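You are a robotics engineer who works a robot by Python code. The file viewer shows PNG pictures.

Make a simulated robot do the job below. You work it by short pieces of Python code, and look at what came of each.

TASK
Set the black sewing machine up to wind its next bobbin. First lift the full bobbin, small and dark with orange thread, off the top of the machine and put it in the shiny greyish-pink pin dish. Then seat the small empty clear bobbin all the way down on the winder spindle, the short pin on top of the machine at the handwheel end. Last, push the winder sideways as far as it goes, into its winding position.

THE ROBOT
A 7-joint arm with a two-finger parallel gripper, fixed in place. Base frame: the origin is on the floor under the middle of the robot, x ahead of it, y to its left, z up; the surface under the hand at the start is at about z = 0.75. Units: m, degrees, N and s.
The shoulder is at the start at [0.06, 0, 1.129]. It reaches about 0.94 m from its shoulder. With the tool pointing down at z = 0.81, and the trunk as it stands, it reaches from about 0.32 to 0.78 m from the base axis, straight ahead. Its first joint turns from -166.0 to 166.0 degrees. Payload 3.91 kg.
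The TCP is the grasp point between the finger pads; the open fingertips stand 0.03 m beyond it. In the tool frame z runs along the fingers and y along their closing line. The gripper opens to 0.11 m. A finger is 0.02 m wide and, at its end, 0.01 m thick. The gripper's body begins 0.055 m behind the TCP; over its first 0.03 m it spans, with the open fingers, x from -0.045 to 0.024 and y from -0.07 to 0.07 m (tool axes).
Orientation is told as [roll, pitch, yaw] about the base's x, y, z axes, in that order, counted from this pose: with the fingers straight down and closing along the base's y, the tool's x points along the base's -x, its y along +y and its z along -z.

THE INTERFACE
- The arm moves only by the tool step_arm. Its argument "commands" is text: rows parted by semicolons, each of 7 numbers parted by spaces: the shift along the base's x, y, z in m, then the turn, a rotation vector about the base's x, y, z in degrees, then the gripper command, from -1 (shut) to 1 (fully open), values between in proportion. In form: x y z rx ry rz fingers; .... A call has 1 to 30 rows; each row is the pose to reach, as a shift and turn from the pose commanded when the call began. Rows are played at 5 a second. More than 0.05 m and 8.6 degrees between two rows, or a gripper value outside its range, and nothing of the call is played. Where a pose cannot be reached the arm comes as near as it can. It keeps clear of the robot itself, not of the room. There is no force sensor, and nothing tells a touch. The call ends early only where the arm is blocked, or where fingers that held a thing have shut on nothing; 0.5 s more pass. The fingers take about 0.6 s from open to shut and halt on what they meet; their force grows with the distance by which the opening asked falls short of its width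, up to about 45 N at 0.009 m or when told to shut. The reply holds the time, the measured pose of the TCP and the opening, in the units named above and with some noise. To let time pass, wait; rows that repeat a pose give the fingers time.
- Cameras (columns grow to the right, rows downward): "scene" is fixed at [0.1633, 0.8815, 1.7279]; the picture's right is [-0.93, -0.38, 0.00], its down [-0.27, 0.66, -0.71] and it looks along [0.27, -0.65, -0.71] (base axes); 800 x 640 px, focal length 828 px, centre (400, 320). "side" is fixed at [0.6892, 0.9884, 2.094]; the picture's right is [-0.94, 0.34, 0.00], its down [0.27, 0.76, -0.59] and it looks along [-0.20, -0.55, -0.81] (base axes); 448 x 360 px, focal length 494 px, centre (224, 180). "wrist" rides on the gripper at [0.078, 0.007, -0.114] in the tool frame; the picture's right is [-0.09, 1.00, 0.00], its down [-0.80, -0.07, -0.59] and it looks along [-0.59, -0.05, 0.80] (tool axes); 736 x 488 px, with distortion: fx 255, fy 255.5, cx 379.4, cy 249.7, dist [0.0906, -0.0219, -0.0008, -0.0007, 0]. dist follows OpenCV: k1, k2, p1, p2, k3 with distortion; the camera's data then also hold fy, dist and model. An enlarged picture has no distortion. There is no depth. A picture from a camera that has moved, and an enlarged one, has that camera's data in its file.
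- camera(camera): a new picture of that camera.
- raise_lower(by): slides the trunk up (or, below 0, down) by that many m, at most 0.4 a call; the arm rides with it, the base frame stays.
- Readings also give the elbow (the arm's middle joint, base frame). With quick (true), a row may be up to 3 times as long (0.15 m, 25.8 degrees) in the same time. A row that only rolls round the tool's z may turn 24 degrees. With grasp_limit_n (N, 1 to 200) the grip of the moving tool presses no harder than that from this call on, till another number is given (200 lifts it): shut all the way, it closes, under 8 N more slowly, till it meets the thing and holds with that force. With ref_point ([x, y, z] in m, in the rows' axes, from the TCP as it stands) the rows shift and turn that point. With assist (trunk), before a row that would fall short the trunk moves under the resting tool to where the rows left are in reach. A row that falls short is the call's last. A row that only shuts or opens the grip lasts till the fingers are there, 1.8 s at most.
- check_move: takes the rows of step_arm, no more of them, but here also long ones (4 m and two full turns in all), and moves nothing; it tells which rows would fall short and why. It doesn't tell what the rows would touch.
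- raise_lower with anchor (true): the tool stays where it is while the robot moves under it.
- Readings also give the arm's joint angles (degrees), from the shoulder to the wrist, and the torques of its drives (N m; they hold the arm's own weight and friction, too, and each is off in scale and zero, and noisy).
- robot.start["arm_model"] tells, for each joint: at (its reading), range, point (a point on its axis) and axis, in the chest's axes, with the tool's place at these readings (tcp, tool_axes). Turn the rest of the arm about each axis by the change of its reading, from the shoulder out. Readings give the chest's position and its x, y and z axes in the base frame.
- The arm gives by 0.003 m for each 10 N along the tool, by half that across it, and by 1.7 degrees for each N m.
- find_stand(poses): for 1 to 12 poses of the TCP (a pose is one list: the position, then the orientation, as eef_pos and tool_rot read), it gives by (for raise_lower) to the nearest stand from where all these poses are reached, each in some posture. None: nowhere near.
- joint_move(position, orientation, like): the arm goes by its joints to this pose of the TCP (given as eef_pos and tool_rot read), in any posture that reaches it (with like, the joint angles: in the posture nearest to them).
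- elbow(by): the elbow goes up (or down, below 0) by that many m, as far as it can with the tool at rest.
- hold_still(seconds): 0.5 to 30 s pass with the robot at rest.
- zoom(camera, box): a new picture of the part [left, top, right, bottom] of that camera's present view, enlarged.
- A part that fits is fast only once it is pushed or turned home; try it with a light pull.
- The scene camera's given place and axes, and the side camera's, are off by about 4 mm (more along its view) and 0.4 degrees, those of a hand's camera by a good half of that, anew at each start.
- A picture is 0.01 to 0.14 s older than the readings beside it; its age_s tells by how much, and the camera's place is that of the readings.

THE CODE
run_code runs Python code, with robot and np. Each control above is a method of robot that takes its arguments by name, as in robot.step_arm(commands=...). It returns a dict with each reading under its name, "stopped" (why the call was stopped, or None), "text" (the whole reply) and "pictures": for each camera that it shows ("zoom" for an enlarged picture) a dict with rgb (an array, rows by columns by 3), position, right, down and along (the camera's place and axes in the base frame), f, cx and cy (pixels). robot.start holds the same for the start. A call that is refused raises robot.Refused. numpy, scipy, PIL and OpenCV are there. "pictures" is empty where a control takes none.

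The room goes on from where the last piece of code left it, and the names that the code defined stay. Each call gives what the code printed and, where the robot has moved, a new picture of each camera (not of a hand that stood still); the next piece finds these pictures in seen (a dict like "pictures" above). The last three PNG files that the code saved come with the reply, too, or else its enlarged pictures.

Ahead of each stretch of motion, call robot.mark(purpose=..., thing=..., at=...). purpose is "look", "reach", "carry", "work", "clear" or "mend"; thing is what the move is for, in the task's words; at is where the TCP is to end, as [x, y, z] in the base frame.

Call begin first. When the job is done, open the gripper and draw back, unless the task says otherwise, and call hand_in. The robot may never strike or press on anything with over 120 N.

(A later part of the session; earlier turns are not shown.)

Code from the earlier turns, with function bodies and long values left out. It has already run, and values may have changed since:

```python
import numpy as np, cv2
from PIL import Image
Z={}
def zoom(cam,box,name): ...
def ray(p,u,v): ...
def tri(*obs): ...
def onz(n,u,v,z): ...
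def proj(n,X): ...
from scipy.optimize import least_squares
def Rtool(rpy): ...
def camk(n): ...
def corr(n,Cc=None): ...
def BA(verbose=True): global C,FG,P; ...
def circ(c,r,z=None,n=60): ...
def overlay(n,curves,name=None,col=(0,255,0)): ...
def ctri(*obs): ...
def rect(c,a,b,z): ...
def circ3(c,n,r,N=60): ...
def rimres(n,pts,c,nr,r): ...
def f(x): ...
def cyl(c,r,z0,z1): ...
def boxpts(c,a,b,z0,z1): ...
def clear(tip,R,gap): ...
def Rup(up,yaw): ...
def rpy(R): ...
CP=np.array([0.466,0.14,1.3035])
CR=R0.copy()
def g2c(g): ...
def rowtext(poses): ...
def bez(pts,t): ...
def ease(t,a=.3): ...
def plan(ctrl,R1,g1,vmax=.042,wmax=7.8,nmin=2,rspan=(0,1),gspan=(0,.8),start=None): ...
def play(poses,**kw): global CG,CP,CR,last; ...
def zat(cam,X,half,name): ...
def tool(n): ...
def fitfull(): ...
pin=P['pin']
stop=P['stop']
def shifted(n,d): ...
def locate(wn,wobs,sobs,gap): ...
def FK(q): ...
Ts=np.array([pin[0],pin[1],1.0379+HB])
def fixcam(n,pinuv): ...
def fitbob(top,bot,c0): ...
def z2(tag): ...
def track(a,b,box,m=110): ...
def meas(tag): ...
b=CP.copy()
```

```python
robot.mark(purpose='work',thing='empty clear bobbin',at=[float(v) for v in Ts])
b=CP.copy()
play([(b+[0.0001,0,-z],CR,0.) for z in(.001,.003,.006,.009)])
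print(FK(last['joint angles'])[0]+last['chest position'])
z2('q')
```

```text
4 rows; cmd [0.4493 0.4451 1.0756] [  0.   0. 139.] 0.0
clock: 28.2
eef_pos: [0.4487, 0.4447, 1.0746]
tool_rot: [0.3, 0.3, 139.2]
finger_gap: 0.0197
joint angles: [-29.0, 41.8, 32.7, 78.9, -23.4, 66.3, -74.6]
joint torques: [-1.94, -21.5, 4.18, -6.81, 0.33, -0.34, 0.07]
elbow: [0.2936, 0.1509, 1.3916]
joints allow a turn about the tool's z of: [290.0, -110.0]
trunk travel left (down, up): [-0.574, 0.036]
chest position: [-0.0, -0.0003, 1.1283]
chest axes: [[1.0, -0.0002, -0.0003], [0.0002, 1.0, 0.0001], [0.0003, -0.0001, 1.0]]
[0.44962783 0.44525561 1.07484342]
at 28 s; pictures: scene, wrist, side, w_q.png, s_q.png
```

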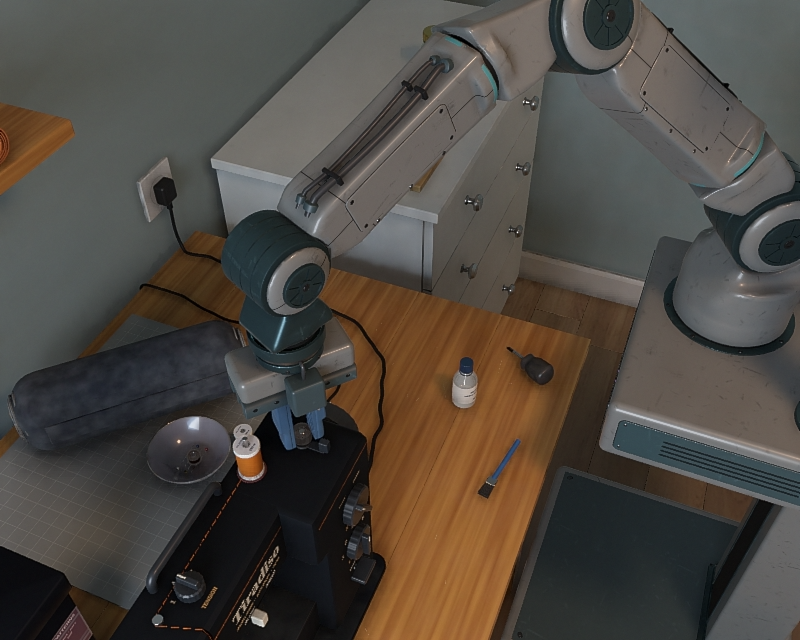

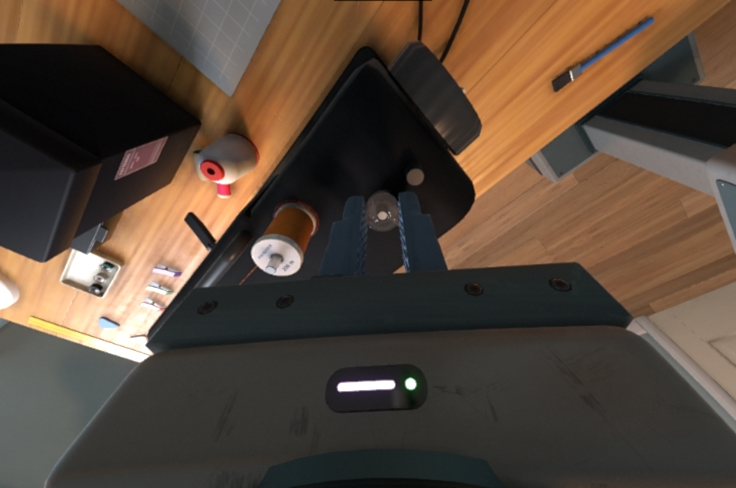

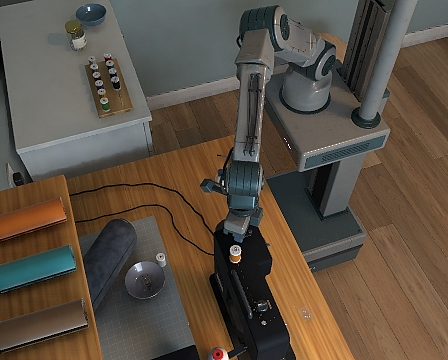

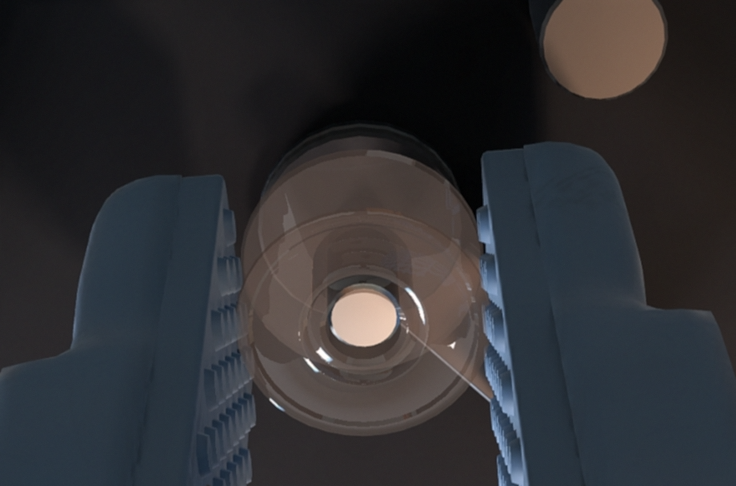

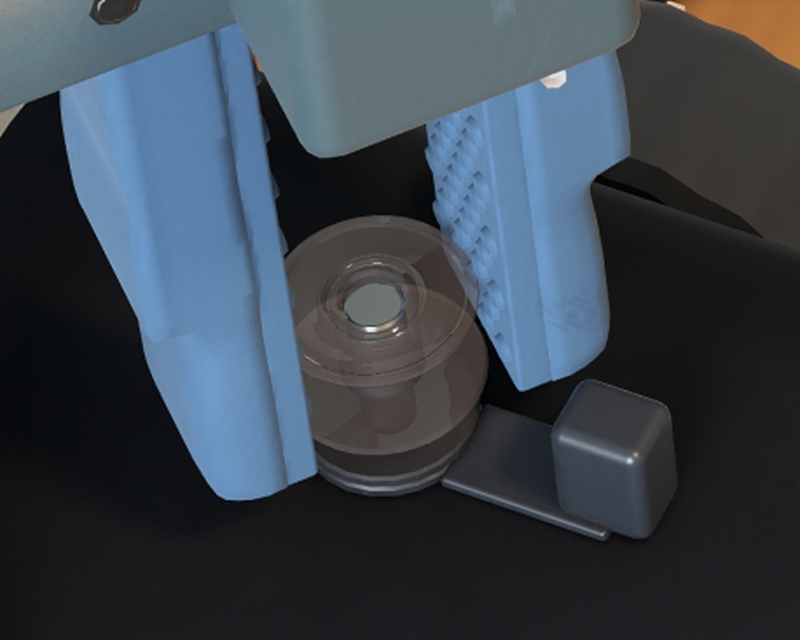

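```python
b=CP+[.0004,-.0003,0]
play([(b+[0,0,-z],CR,0.) for z in(.002,.0045,.007,.0095,.0115,.0125)])
print(FK(last['joint angles'])[0]+last['chest position'])
z2('r')
```

```text
6 rows; cmd [0.4497 0.4448 1.0631] [  0.   0. 139.] 0.0
clock: 29.5
eef_pos: [0.4493, 0.4453, 1.0686]
tool_rot: [-0.1, 0.2, 139.0]
finger_gap: 0.0197
joint angles: [-28.9, 42.2, 32.6, 79.5, -23.7, 65.1, -74.4]
joint torques: [-1.51, -13.2, 1.95, -2.53, 0.22, -0.18, -0.02]
elbow: [0.2949, 0.1537, 1.3918]
joints allow a turn about the tool's z of: [300.0, -120.0]
trunk travel left (down, up): [-0.574, 0.036]
chest position: [-0.0005, 0.0, 1.1296]
chest axes: [[1.0, 0.0, 0.0006], [0.0, 1.0, 0.0007], [-0.0006, -0.0007, 1.0]]
[0.44997133 0.44564209 1.06878717]
at 30 s; pictures: scene, wrist, side, w_r.png, s_r.png
```

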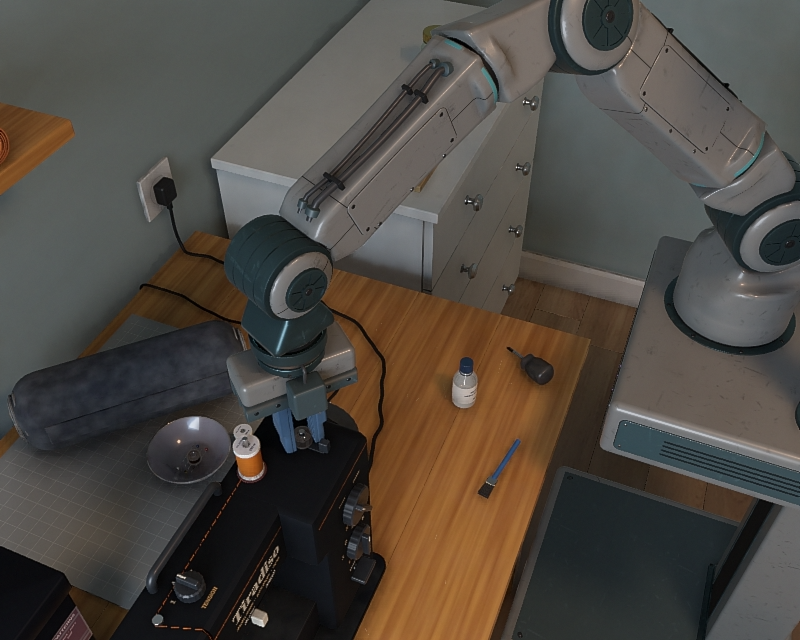

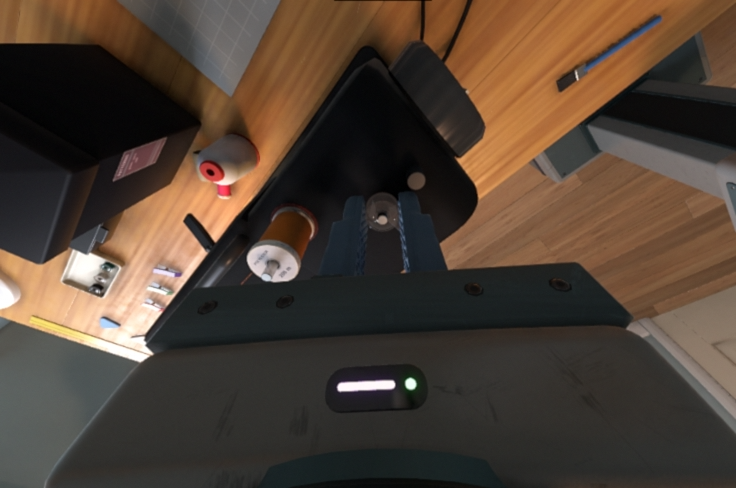

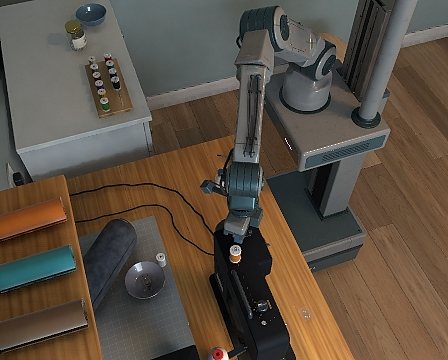

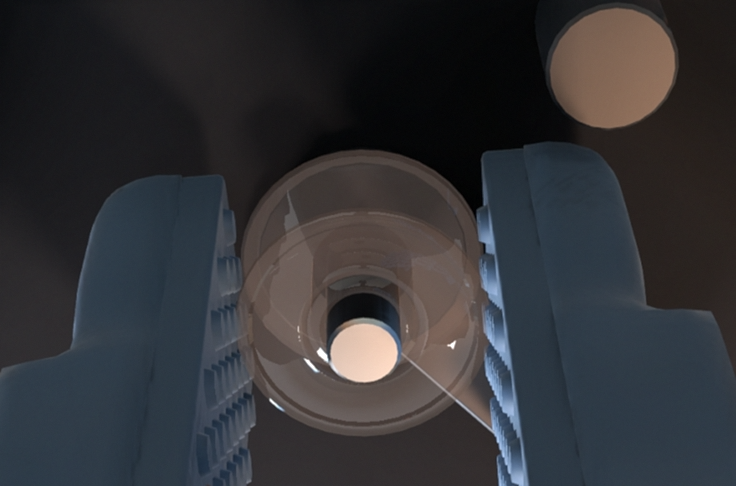

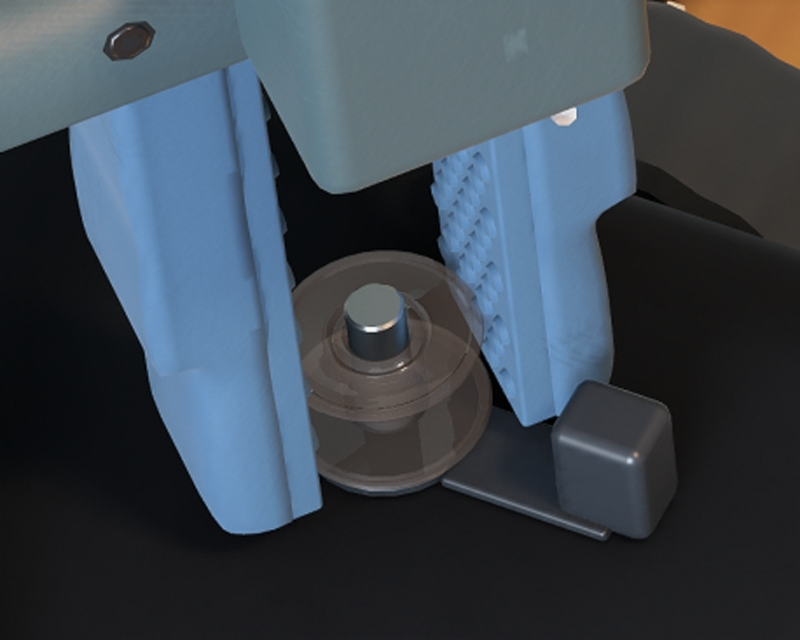

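```python
fixcam('w_r',[365,350])
xb=fitbob({'w_r':[(365,436),(363,209),(275,405),(455,402)],'s_r':[(384,250),(485,330),(309,276),(377,422)]},{'w_r':[(361,149),(242,250),(280,179),(445,180)],'s_r':[(383,490),(493,395),(323,479),(458,460)]},pin+[0,0,-.014])
# disc height, from the pictures with the winder bare
dr={'s_d':[(197,412),(397,408),(292,484),(230,353),(365,346),(230,468),(360,464)]}
s=least_squares(lambda x:np.array(rimres('s_d',dr['s_d'],np.array([pin[0],pin[1],x[0]]),np.array([0,0,1.]),x[1]))*1000,[1.038,.009],x_scale=.001);print('disc top - pin',(s.x[0]-pin[2])*1000,s.x[1],s.fun.round(2))
print(track('s_l','s_r',(180,330,295,440)))
```

```text
tool [0.44912 0.44527 1.06898] vs FK [-0.85 -0.37  0.19]
bottom centre - pin [ -0.07   0.21 -15.06] tilt [-0.   0.4] r 0.010312688060252847 [ 0.   -0.02 -0.07  0.04  0.07 -0.1  -0.01 -0.08  0.07  0.1  -0.06 -0.03
  0.04  0.02  0.24 -0.22]
disc top - pin -15.498076722006093 0.008817497455238407 [-0.02  0.34 -0.2  -0.11 -0.01 -0.18  0.18]
(array([ 30.96814, 106.36987], dtype=float32), 0.9966703057289124)
at 30 s; pictures: w_r_o.png, s_r_o.png
```

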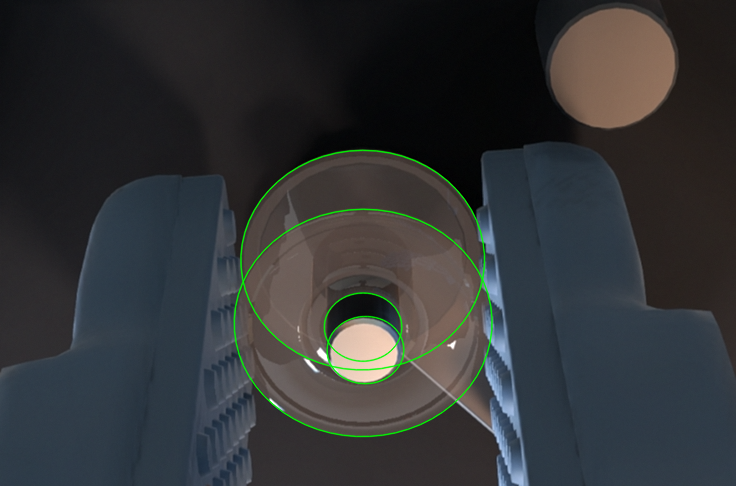

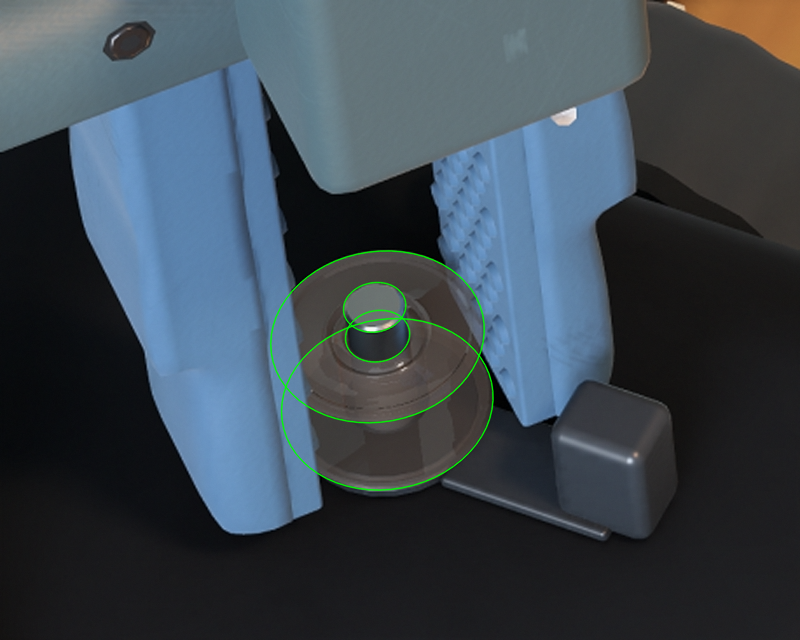

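```python
b=CP.copy()
play([(np.array([b[0]-.0002,b[1],z]),CR,0.) for z in(1.066,1.069,1.0703)])
z2('t');print(track('s_r','s_t',(200,440,325,545)),track('s_r','s_t',(330,440,480,500)))
```

```text
3 rows; cmd [0.4495 0.4448 1.0703] [  0.   0. 139.] 0.0
clock: 30.3
eef_pos: [0.4493, 0.4454, 1.0686]
tool_rot: [0.3, 0.4, 139.1]
finger_gap: 0.0193
joint angles: [-29.0, 42.0, 32.6, 79.5, -23.6, 65.4, -74.4]
joint torques: [-2.05, -21.84, 4.62, -6.4, 0.65, 0.05, -0.01]
elbow: [0.2959, 0.1523, 1.3912]
joints allow a turn about the tool's z of: [300.0, -120.0]
trunk travel left (down, up): [-0.574, 0.036]
chest position: [-0.0007, -0.0003, 1.1291]
chest axes: [[1.0, -0.0003, -0.0003], [0.0003, 1.0, 0.0], [0.0003, 0.0, 1.0]]
(array([0.11421204, 0.416687  ], dtype=float32), 0.9988202452659607) (array([0.08529663, 0.03546143], dtype=float32), 0.9991841316223145)
at 30 s; pictures: scene, wrist, side, w_t.png, s_t.png
```

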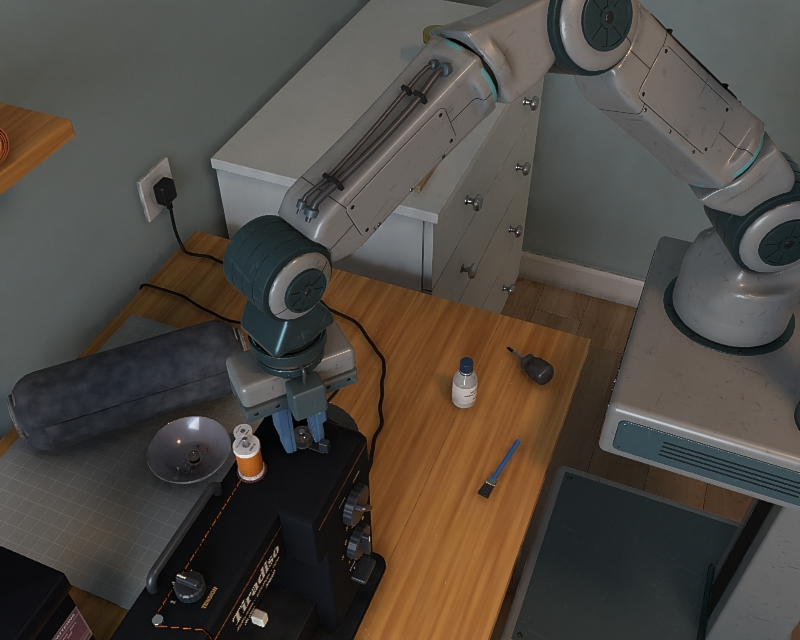

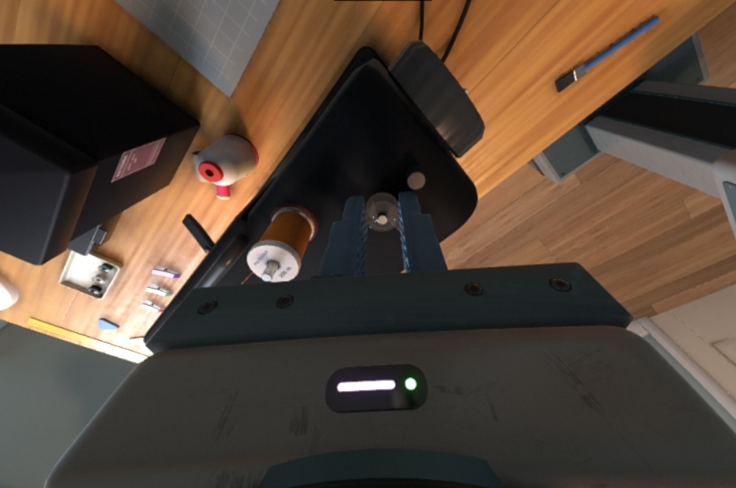

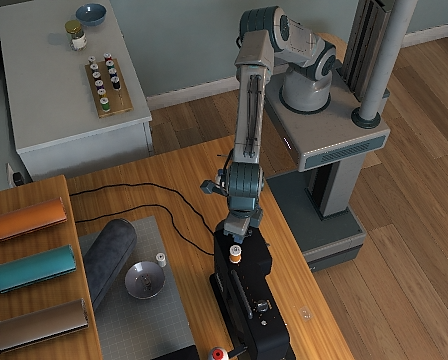

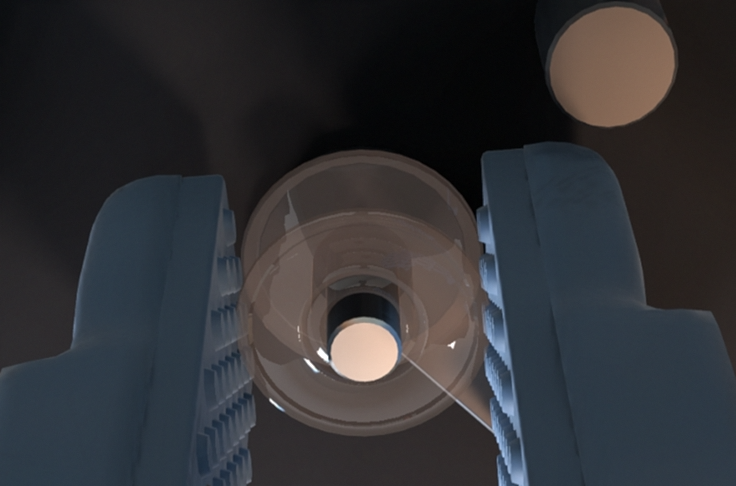

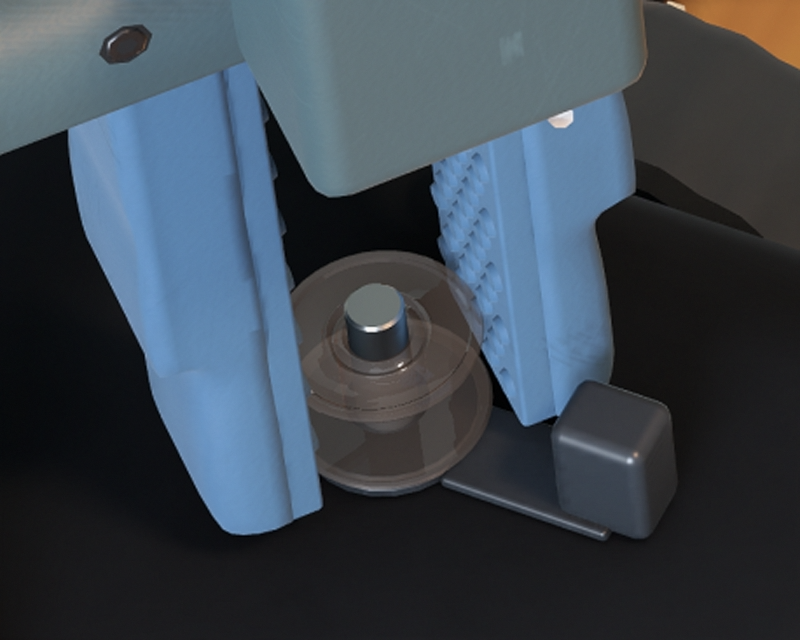

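```python
kn=np.array(ctri(('s_top',496,346),('w_top2',470,110),('d_top',269,156))[0]);print(kn)
b=CP+[.0005,-.0004,-.0005];up=b+[0,0,.022]
robot.mark(purpose='clear',thing='empty clear bobbin',at=[float(v) for v in up])
play([(b,CR,.028),(b,CR,.028)]+[(b+(up-b)*f,CR,.028) for f in(.08,.45,1)])
z2('u');print(track('s_r','s_u',(330,440,480,500)))
```

```text
[0.4242 0.4451 1.0486]
5 rows; cmd [0.45   0.4444 1.0918] [  0.   0. 139.] 0.028
clock: 32.0
eef_pos: [0.4482, 0.4445, 1.0922]
tool_rot: [0.1, -0.2, 139.2]
finger_gap: 0.0283
joint angles: [-28.3, 40.5, 33.4, 78.6, -22.5, 67.5, -75.1]
joint torques: [-0.28, -20.95, 3.21, -7.07, -0.04, 0.09, -0.01]
elbow: [0.2905, 0.1491, 1.3986]
joints allow a turn about the tool's z of: [290.0, -110.0]
trunk travel left (down, up): [-0.574, 0.036]
chest position: [-0.0009, -0.0001, 1.1293]
chest axes: [[1.0, 0.0, -0.0001], [0.0, 1.0, -0.0002], [0.0001, 0.0002, 1.0]]
(array([ 0.00140381, -0.12631226], dtype=float32), 0.9844203591346741)
at 32 s; pictures: scene, wrist, side, w_u.png, s_u.png
```

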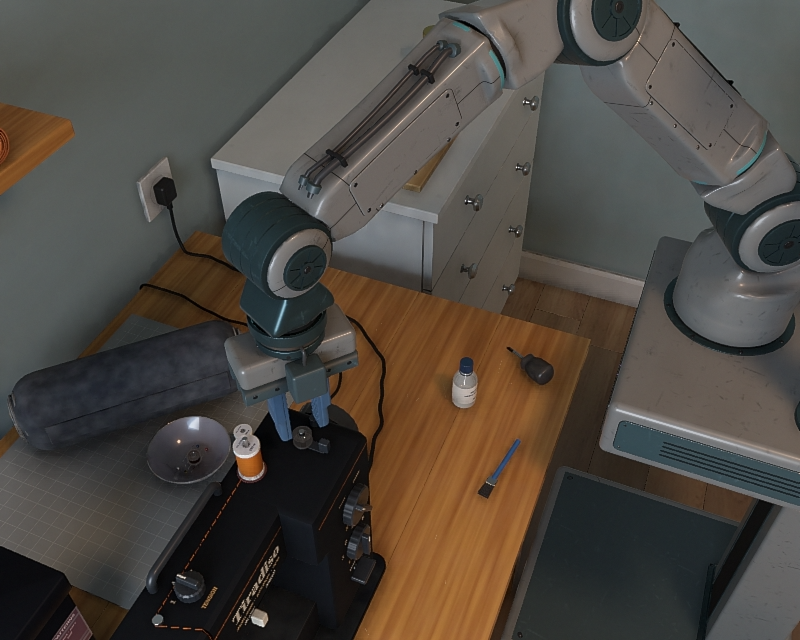

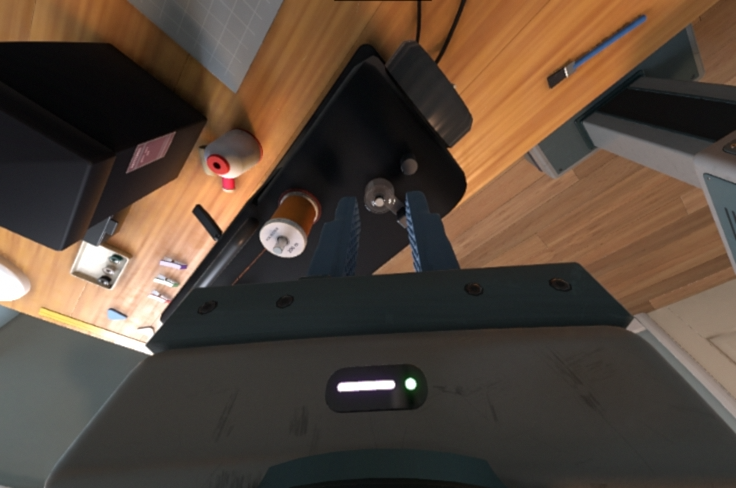

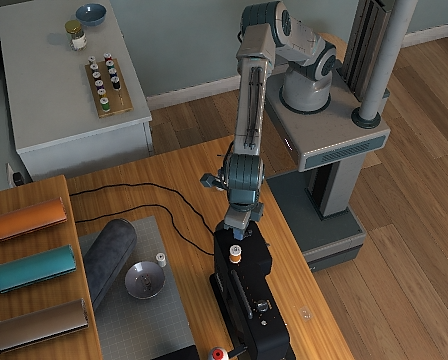

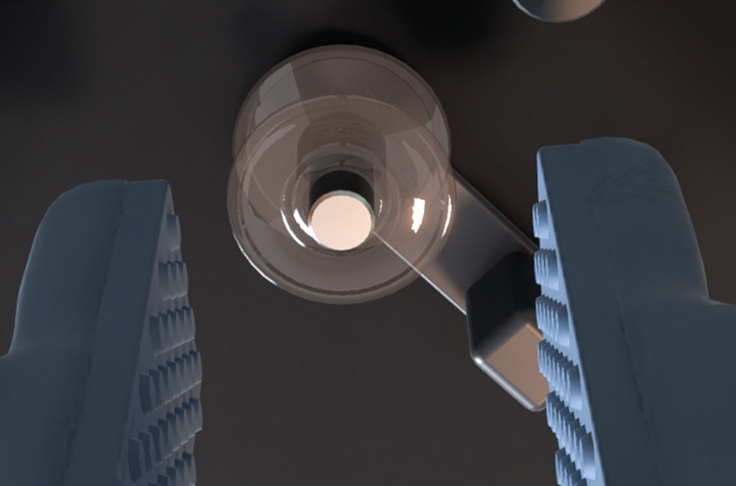

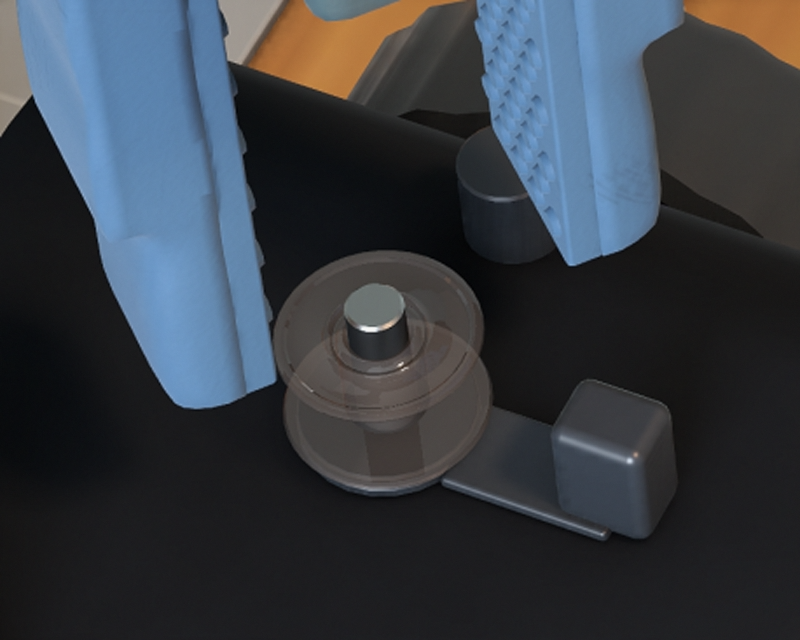

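```python
OFF=np.array([-.001,.0004,-.001])
Rp=Rtool([0,0,90]);Tp=np.array([.4235,.4655,1.0700])
robot.mark(purpose='reach',thing='winder',at=[float(v) for v in Tp])
ps=plan([[.432,.460,1.100],Tp-OFF+[0,0,.028],Tp-OFF+[0,0,.014],Tp-OFF],Rp,0.,vmax=.02,wmax=8.4,rspan=(0,.85),gspan=(0,.4))
print(np.array([[*p[0],rpy(p[1])[2],p[2]] for p in ps]).round(4))
play(ps)
print(FK(last['joint angles'])[0]+last['chest position'])
zat('wrist',[.436,.443,1.045],65,'w_v');zat('side',[.436,.443,1.045],22,'d_v');zat('scene',[.436,.443,1.045],45,'s_v')
```

```text
[[4.489000e-01 4.454000e-01 1.092300e+00 1.363835e+02 2.020000e-02]
 [4.455000e-01 4.483000e-01 1.093700e+00 1.291119e+02 1.240000e-02]
 [4.398000e-01 4.531000e-01 1.095700e+00 1.211054e+02 4.700000e-03]
 [4.333000e-01 4.584000e-01 1.096400e+00 1.130989e+02 0.000000e+00]
 [4.274000e-01 4.630000e-01 1.092800e+00 1.050923e+02 0.000000e+00]
 [4.250000e-01 4.647000e-01 1.084900e+00 9.708580e+01 0.000000e+00]
 [4.245000e-01 4.651000e-01 1.077300e+00 9.110550e+01 0.000000e+00]
 [4.245000e-01 4.651000e-01 1.072600e+00 9.000000e+01 0.000000e+00]
 [4.245000e-01 4.651000e-01 1.071000e+00 9.000000e+01 0.000000e+00]]
9 rows; cmd [0.4245 0.4651 1.071 ] [ 0.  0. 90.] 0.0
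clock: 34.2
eef_pos: [0.4239, 0.4645, 1.0706]
tool_rot: [0.0, -0.2, 89.9]
finger_gap: 0.0006
joint angles: [-38.0, 39.5, 22.2, 80.3, -15.5, 63.1, -27.3]
joint torques: [0.07, -21.48, 2.28, -6.79, -0.06, -0.04, -0.01]
elbow: [0.266, 0.1774, 1.4007]
joints allow a turn about the tool's z of: [240.0, -170.0]
trunk travel left (down, up): [-0.574, 0.036]
chest position: [-0.0009, -0.0002, 1.1293]
chest axes: [[1.0, 0.0, -0.0001], [0.0, 1.0, -0.0002], [0.0001, 0.0002, 1.0]]
[0.42196336 0.46439985 1.07023053]
at 34 s; pictures: scene, wrist, side, w_v.png, d_v.png, s_v.png
```

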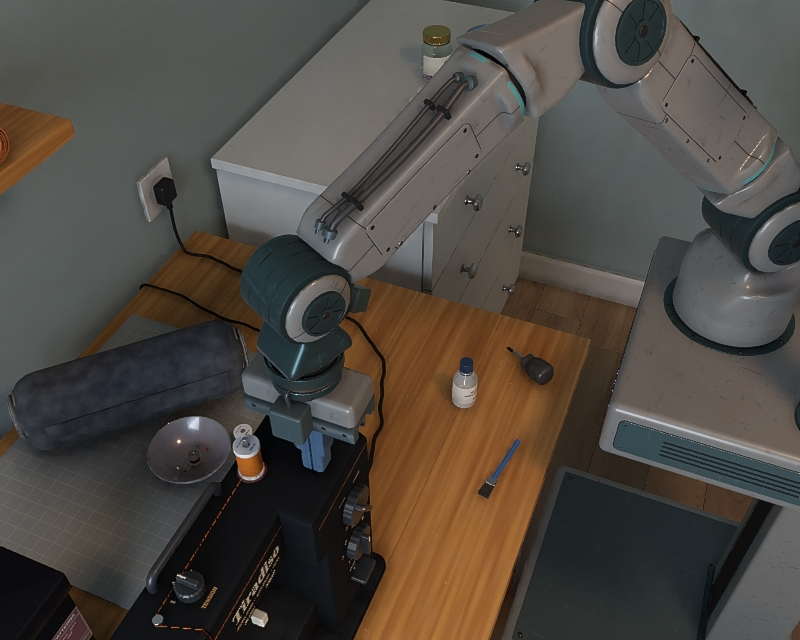

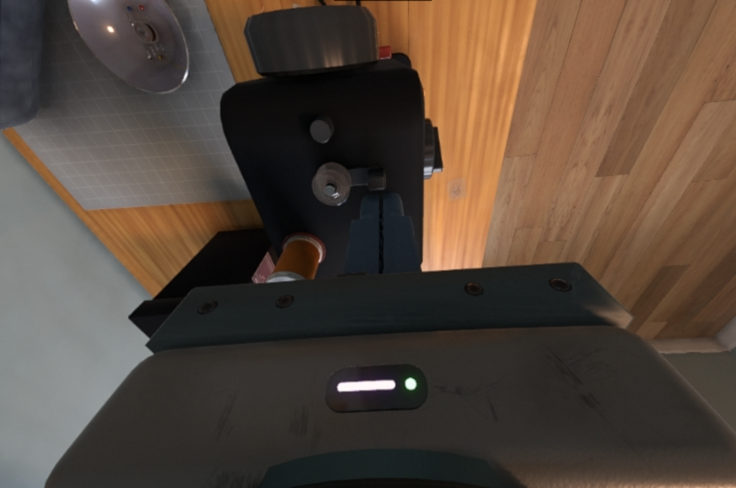

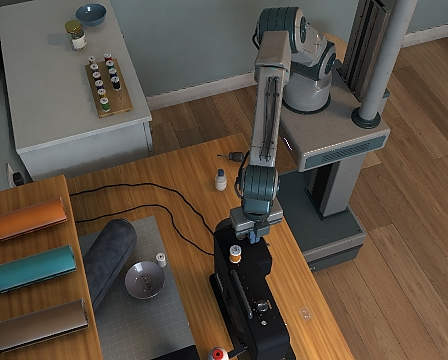

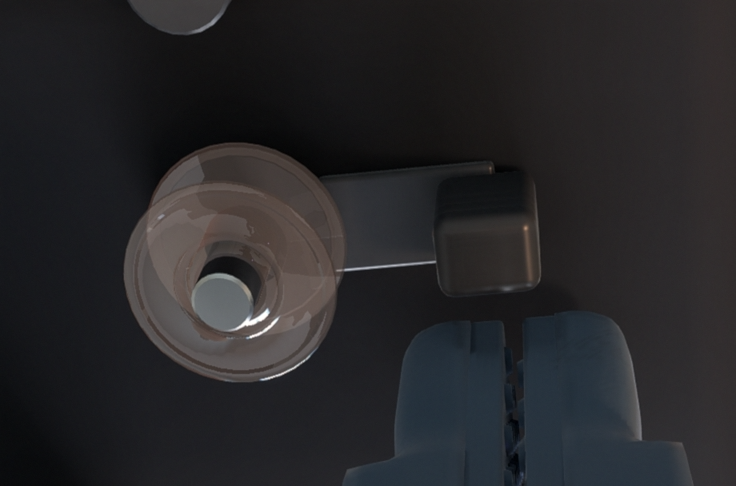

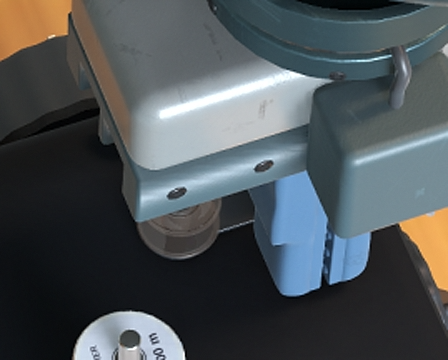

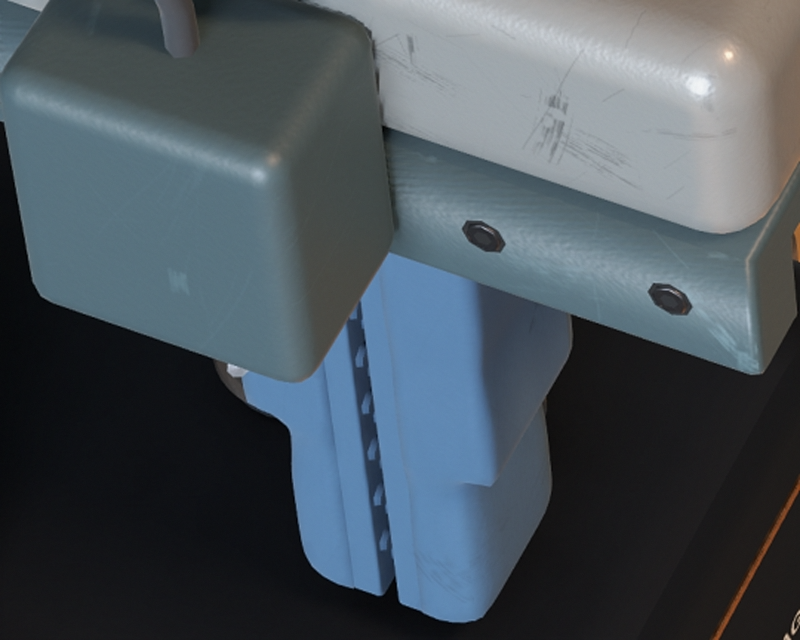

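```python
def wz(tag):
    n='w_'+tag;Z[n]=robot.zoom(camera='wrist',box=[275,110,435,216])['pictures']['zoom'];Image.fromarray(Z[n]['rgb']).save(n+'.png')
wz('v0')
robot.mark(purpose='work',thing='winder',at=[.4235,.449,1.07])
b=CP+[.0005,0,0];tq0=np.array(last['joint torques'])
play([(b+[0,-y,0],CR,0.) for y in(.0015,.0045,.0075,.0105,.0125,.0135)])
print(FK(last['joint angles'])[0]+last['chest position'],np.array(last['joint torques'])-tq0)
wz('v1')
```

```text
6 rows; cmd [0.425  0.4516 1.071 ] [ 0.  0. 90.] 0.0
clock: 35.7
eef_pos: [0.4228, 0.4501, 1.0701]
tool_rot: [0.0, -0.2, 90.0]
finger_gap: 0.0006
joint angles: [-36.5, 37.9, 22.3, 83.2, -15.3, 61.8, -28.1]
joint torques: [-0.05, -21.48, 2.16, -6.81, 0.02, -0.05, -0.01]
elbow: [0.2606, 0.1694, 1.408]
joints allow a turn about the tool's z of: [250.0, -170.0]
trunk travel left (down, up): [-0.574, 0.036]
chest position: [-0.0009, -0.0002, 1.1293]
chest axes: [[1.0, 0.0, -0.0001], [0.0, 1.0, -0.0002], [0.0001, 0.0002, 1.0]]
[0.42334443 0.44932927 1.07015453] [-0.12  0.   -0.12 -0.02  0.08 -0.01  0.  ]
at 36 s; pictures: scene, wrist, side, w_v0.png, w_v1.png
```

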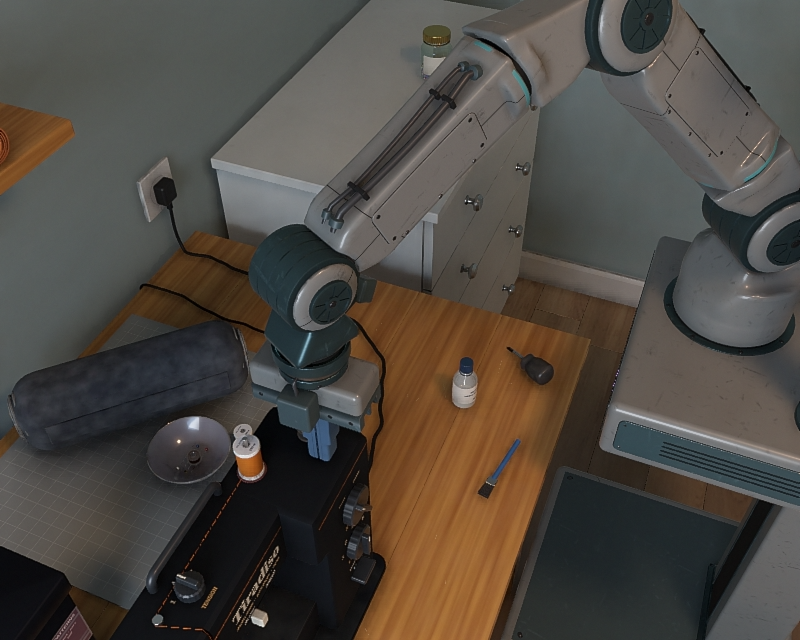

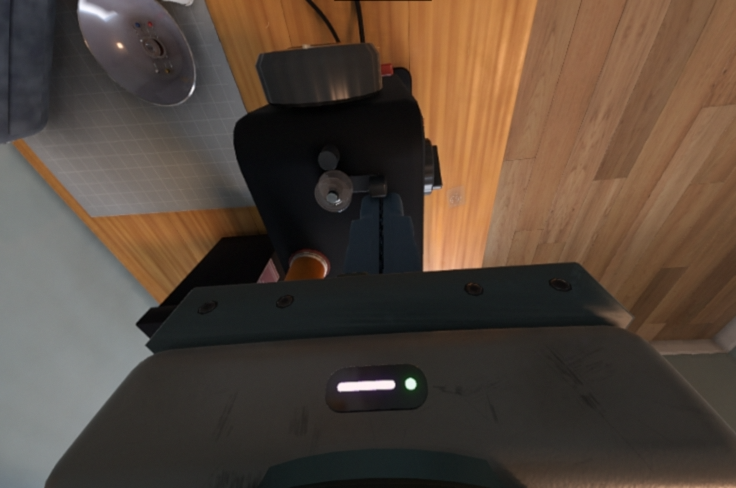

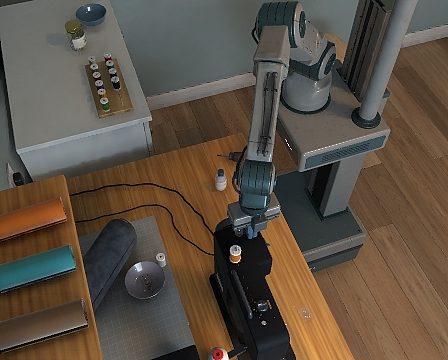

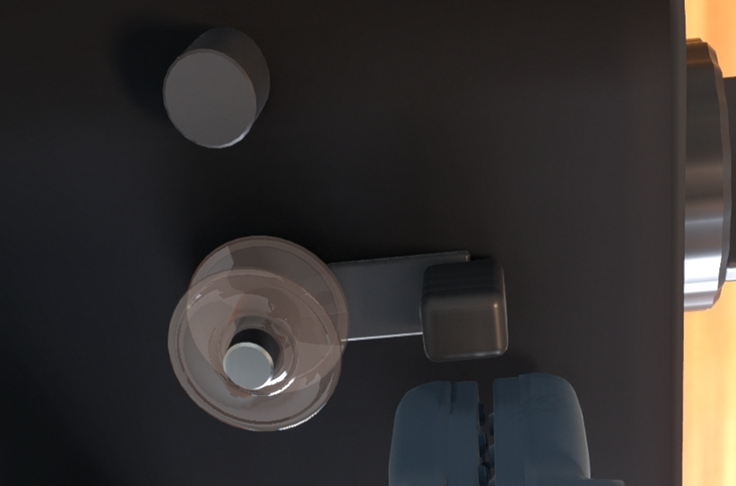

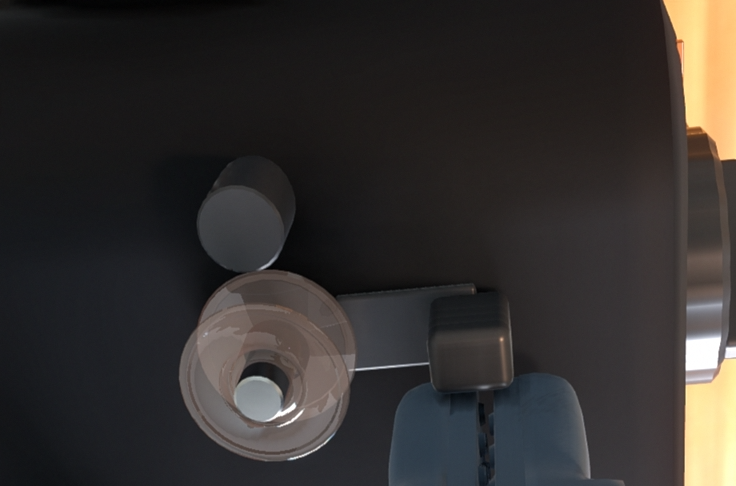

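```python
def trav(n,pu_,su): 
    a=onz(corr(n),*pu_,pin[2]);s=onz(corr(n),*su,stop[2]);print(n,'pin - stop (mm)',((a-s)*1000).round(2))
trav('w_v0',(249,366),(210,98));trav('w_v1',(258.5,399),(241,228.5))
b=CP.copy()
play([(b+[0,-y,0],CR,0.) for y in(.001,.002,.0025)])
print(FK(last['joint angles'])[0]+last['chest position'],np.array(last['joint torques'])-tq0)
wz('v2')
d1=track('w_v1','w_v2',(200,340,320,450));d2=track('w_v1','w_v2',(190,150,305,262));print(d1,d2)
trav('w_v2',np.array((258.5,399))+d1[0],np.array((241,228.5))+d2[0])
```

```text
w_v0 pin - stop (mm) [-0.04 27.1   8.96]
w_v1 pin - stop (mm) [ 0.08 17.14  8.96]
3 rows; cmd [0.425  0.4491 1.071 ] [ 0.  0. 90.] 0.0
clock: 36.6
eef_pos: [0.4246, 0.4484, 1.0685]
tool_rot: [0.0, -0.2, 90.0]
finger_gap: 0.0006
joint angles: [-36.3, 37.8, 22.3, 83.4, -15.3, 61.7, -28.3]
joint torques: [0.29, -21.64, 2.07, -6.46, -0.04, -0.01, -0.02]
elbow: [0.2603, 0.1646, 1.4078]
joints allow a turn about the tool's z of: [250.0, -170.0]
trunk travel left (down, up): [-0.574, 0.036]
chest position: [-0.0009, -0.0002, 1.1293]
chest axes: [[1.0, 0.0, -0.0001], [0.0, 1.0, -0.0002], [0.0001, 0.0002, 1.0]]
[0.42426531 0.44763308 1.07002971] [ 0.22 -0.16 -0.21  0.33  0.02  0.03 -0.01]
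(array([10.010284, 12.77832 ], dtype=float32), 0.9864740967750549) (array([10.404755, 14.145599], dtype=float32), 0.9957109093666077)
w_v2 pin - stop (mm) [ 0.08 17.05  8.96]
at 37 s; pictures: scene, wrist, side, w_v2.png
```

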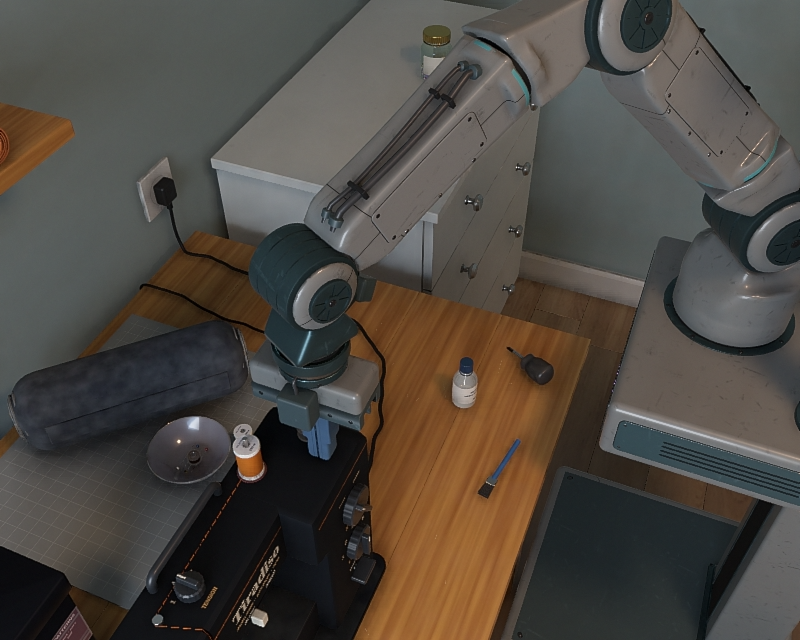

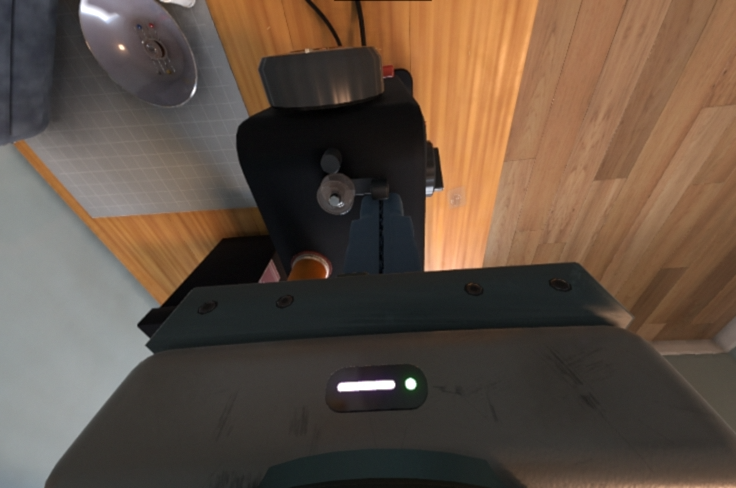

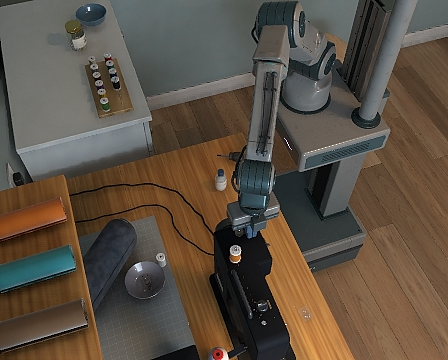

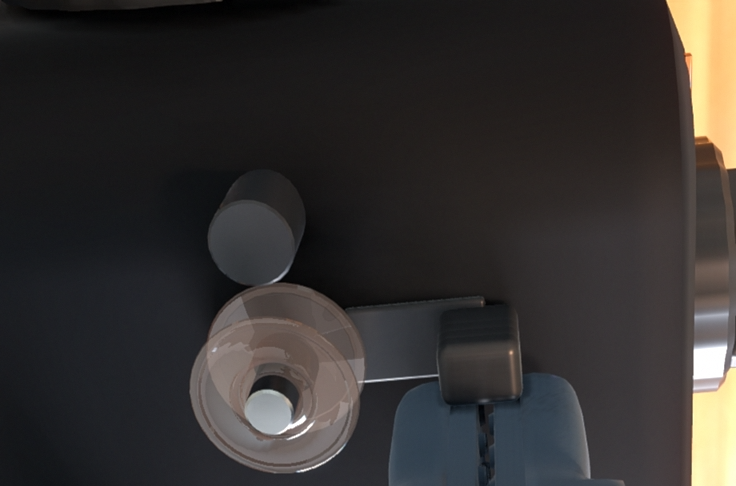

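```python
b=CP.copy()
play([(b+[0,-y,0],CR,0.) for y in(.001,.002)])
print(FK(last['joint angles'])[0]+last['chest position'],np.array(last['joint torques'])-tq0)
wz('v3')
d1=track('w_v1','w_v3',(200,340,320,450));d2=track('w_v1','w_v3',(190,150,305,262));print(d1,d2)
trav('w_v3',np.array((258.5,399))+d1[0],np.array((241,228.5))+d2[0])
```

```text
2 rows; cmd [0.425  0.4471 1.071 ] [ 0.  0. 90.] 0.0
clock: 37.4
eef_pos: [0.4246, 0.4482, 1.0685]
tool_rot: [-0.1, -0.3, 90.0]
finger_gap: 0.0006
joint angles: [-36.2, 37.6, 22.4, 83.7, -15.2, 61.4, -28.4]
joint torques: [1.21, -20.92, 1.32, -5.18, -0.18, 0.89, -0.01]
elbow: [0.2633, 0.1654, 1.4117]
joints allow a turn about the tool's z of: [250.0, -170.0]
trunk travel left (down, up): [-0.574, 0.036]
chest position: [0.001, 0.0003, 1.1298]
chest axes: [[1.0, 0.0002, -0.0002], [-0.0002, 1.0, -0.0007], [0.0002, 0.0007, 1.0]]
[0.42534034 0.44806714 1.07098628] [ 1.14  0.56 -0.96  1.61 -0.12  0.93  0.  ]
(array([10.198212, 13.40152 ], dtype=float32), 0.9812057614326477) (array([10.673889 , 14.8020935], dtype=float32), 0.996107816696167)
w_v3 pin - stop (mm) [ 0.11 17.11  8.96]
at 37 s; pictures: scene, wrist, side, w_v3.png
```

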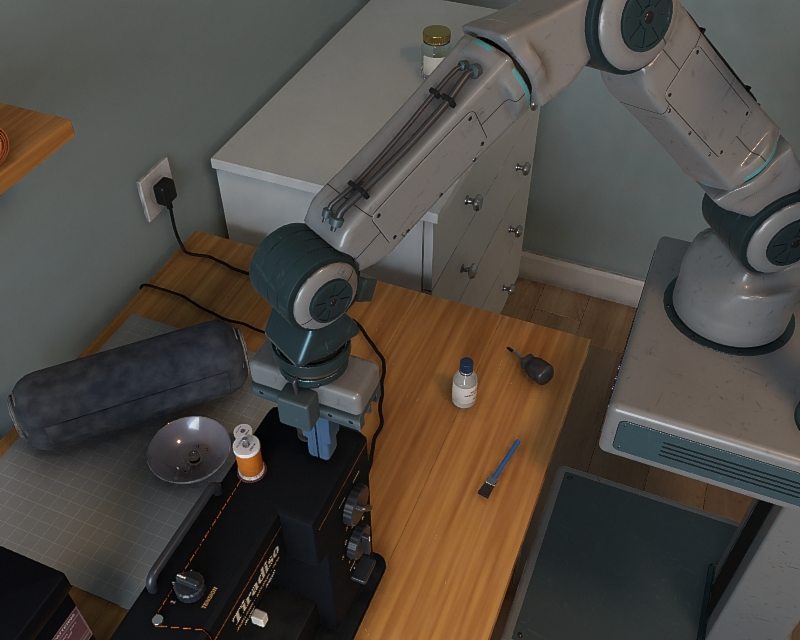

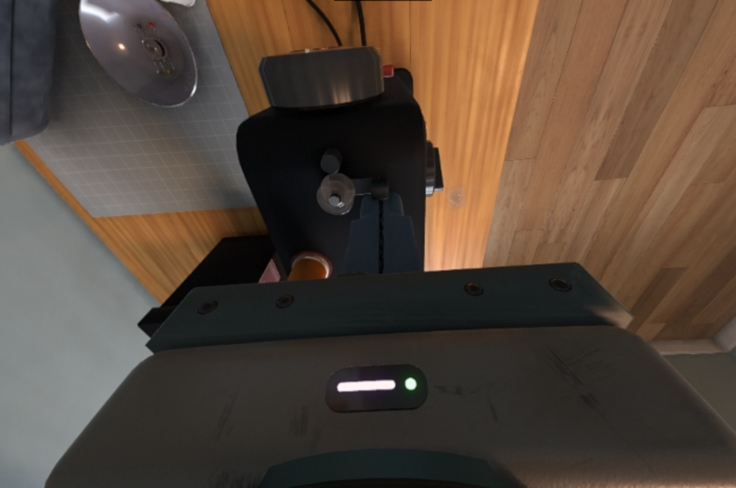

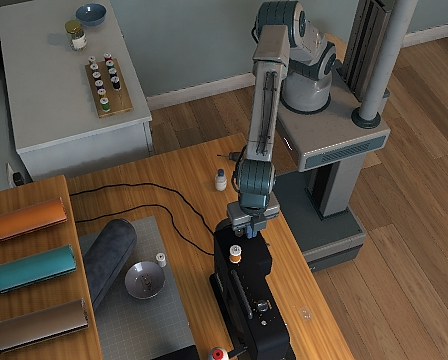

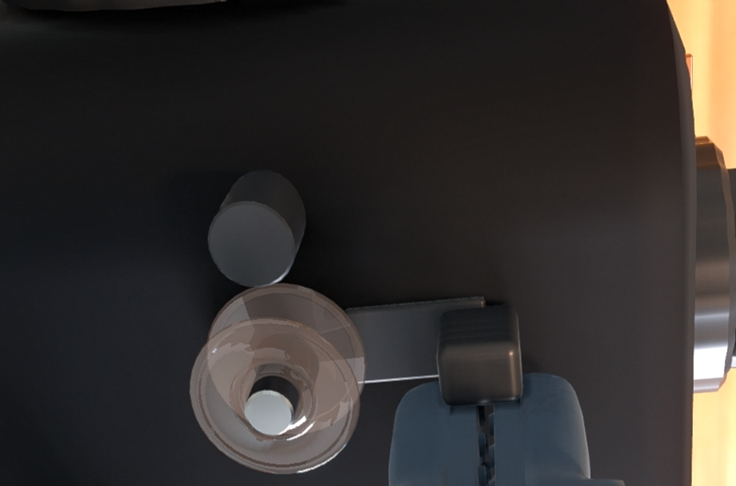

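```python
b=CP.copy();end=b+[-.04,-.03,.15]
robot.mark(purpose='clear',thing='winder',at=[float(v) for v in end])
ps=[(b+[0,.004,0],CR,0.),(b+[-.001,.007,.005],CR,0.),(b+[-.002,.007,.02],CR,0.),(b+[-.005,.004,.046],CR,0.),(b+[-.014,-.004,.08],CR,.03),(b+[-.025,-.015,.112],CR,.065),(b+[-.034,-.024,.135],CR,.095),(b+[-.039,-.029,.147],CR,.11),(end,CR,.11)]
play(ps)
Z['s_z']=robot.zoom(camera='scene',box=[266,402,342,463])['pictures']['zoom'];Image.fromarray(Z['s_z']['rgb']).save('s_z.png')
print('pin',track('s_u','s_z',(340,280,412,340)),'lower flange',track('s_u','s_z',(300,430,470,500)),'knob',track('s_u','s_z',(550,375,682,542)))
print('expected for 10 mm',proj(corr('s_z'),pin-[0,.01,0])-proj(corr('s_z'),pin),proj(corr('s_z'),pin-[0,.01,.015])-proj(corr('s_z'),pin-[0,0,.015]))
zat('side',pin-[.008,.012,.01],20,'d_z');zat('scene',[.6965,.3552,.775],65,'s_zd')
```

```text
9 rows; cmd [0.385  0.4171 1.221 ] [ 0.  0. 90.] 0.11
clock: 39.5
eef_pos: [0.3857, 0.4207, 1.2204]
tool_rot: [-0.1, -0.1, 90.0]
finger_gap: 0.1104
joint angles: [-34.6, 24.1, 25.2, 80.1, -10.3, 77.8, -29.9]
joint torques: [0.27, -17.92, 1.72, -7.29, 0.05, 0.01, -0.02]
elbow: [0.2061, 0.1181, 1.4615]
joints allow a turn about the tool's z of: [220.0, -180.0]
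trunk travel left (down, up): [-0.574, 0.036]
chest position: [0.0009, 0.0, 1.1298]
chest axes: [[1.0, 0.0, -0.0001], [0.0, 1.0, -0.0003], [0.0001, 0.0003, 1.0]]
pin (array([ 46.448547, -76.26572 ], dtype=float32), 0.9800731539726257) lower flange (array([ 46.19391, -76.88684], dtype=float32), 0.9966322779655457) knob (array([ 44.82135, -77.63876], dtype=float32), 0.9885867238044739)
expected for 10 mm [[ 47.1335177  -76.11665891]] [[ 46.45130618 -75.89436676]]
at 40 s; pictures: scene, wrist, side, s_z.png, d_z.png, s_zd.png
```

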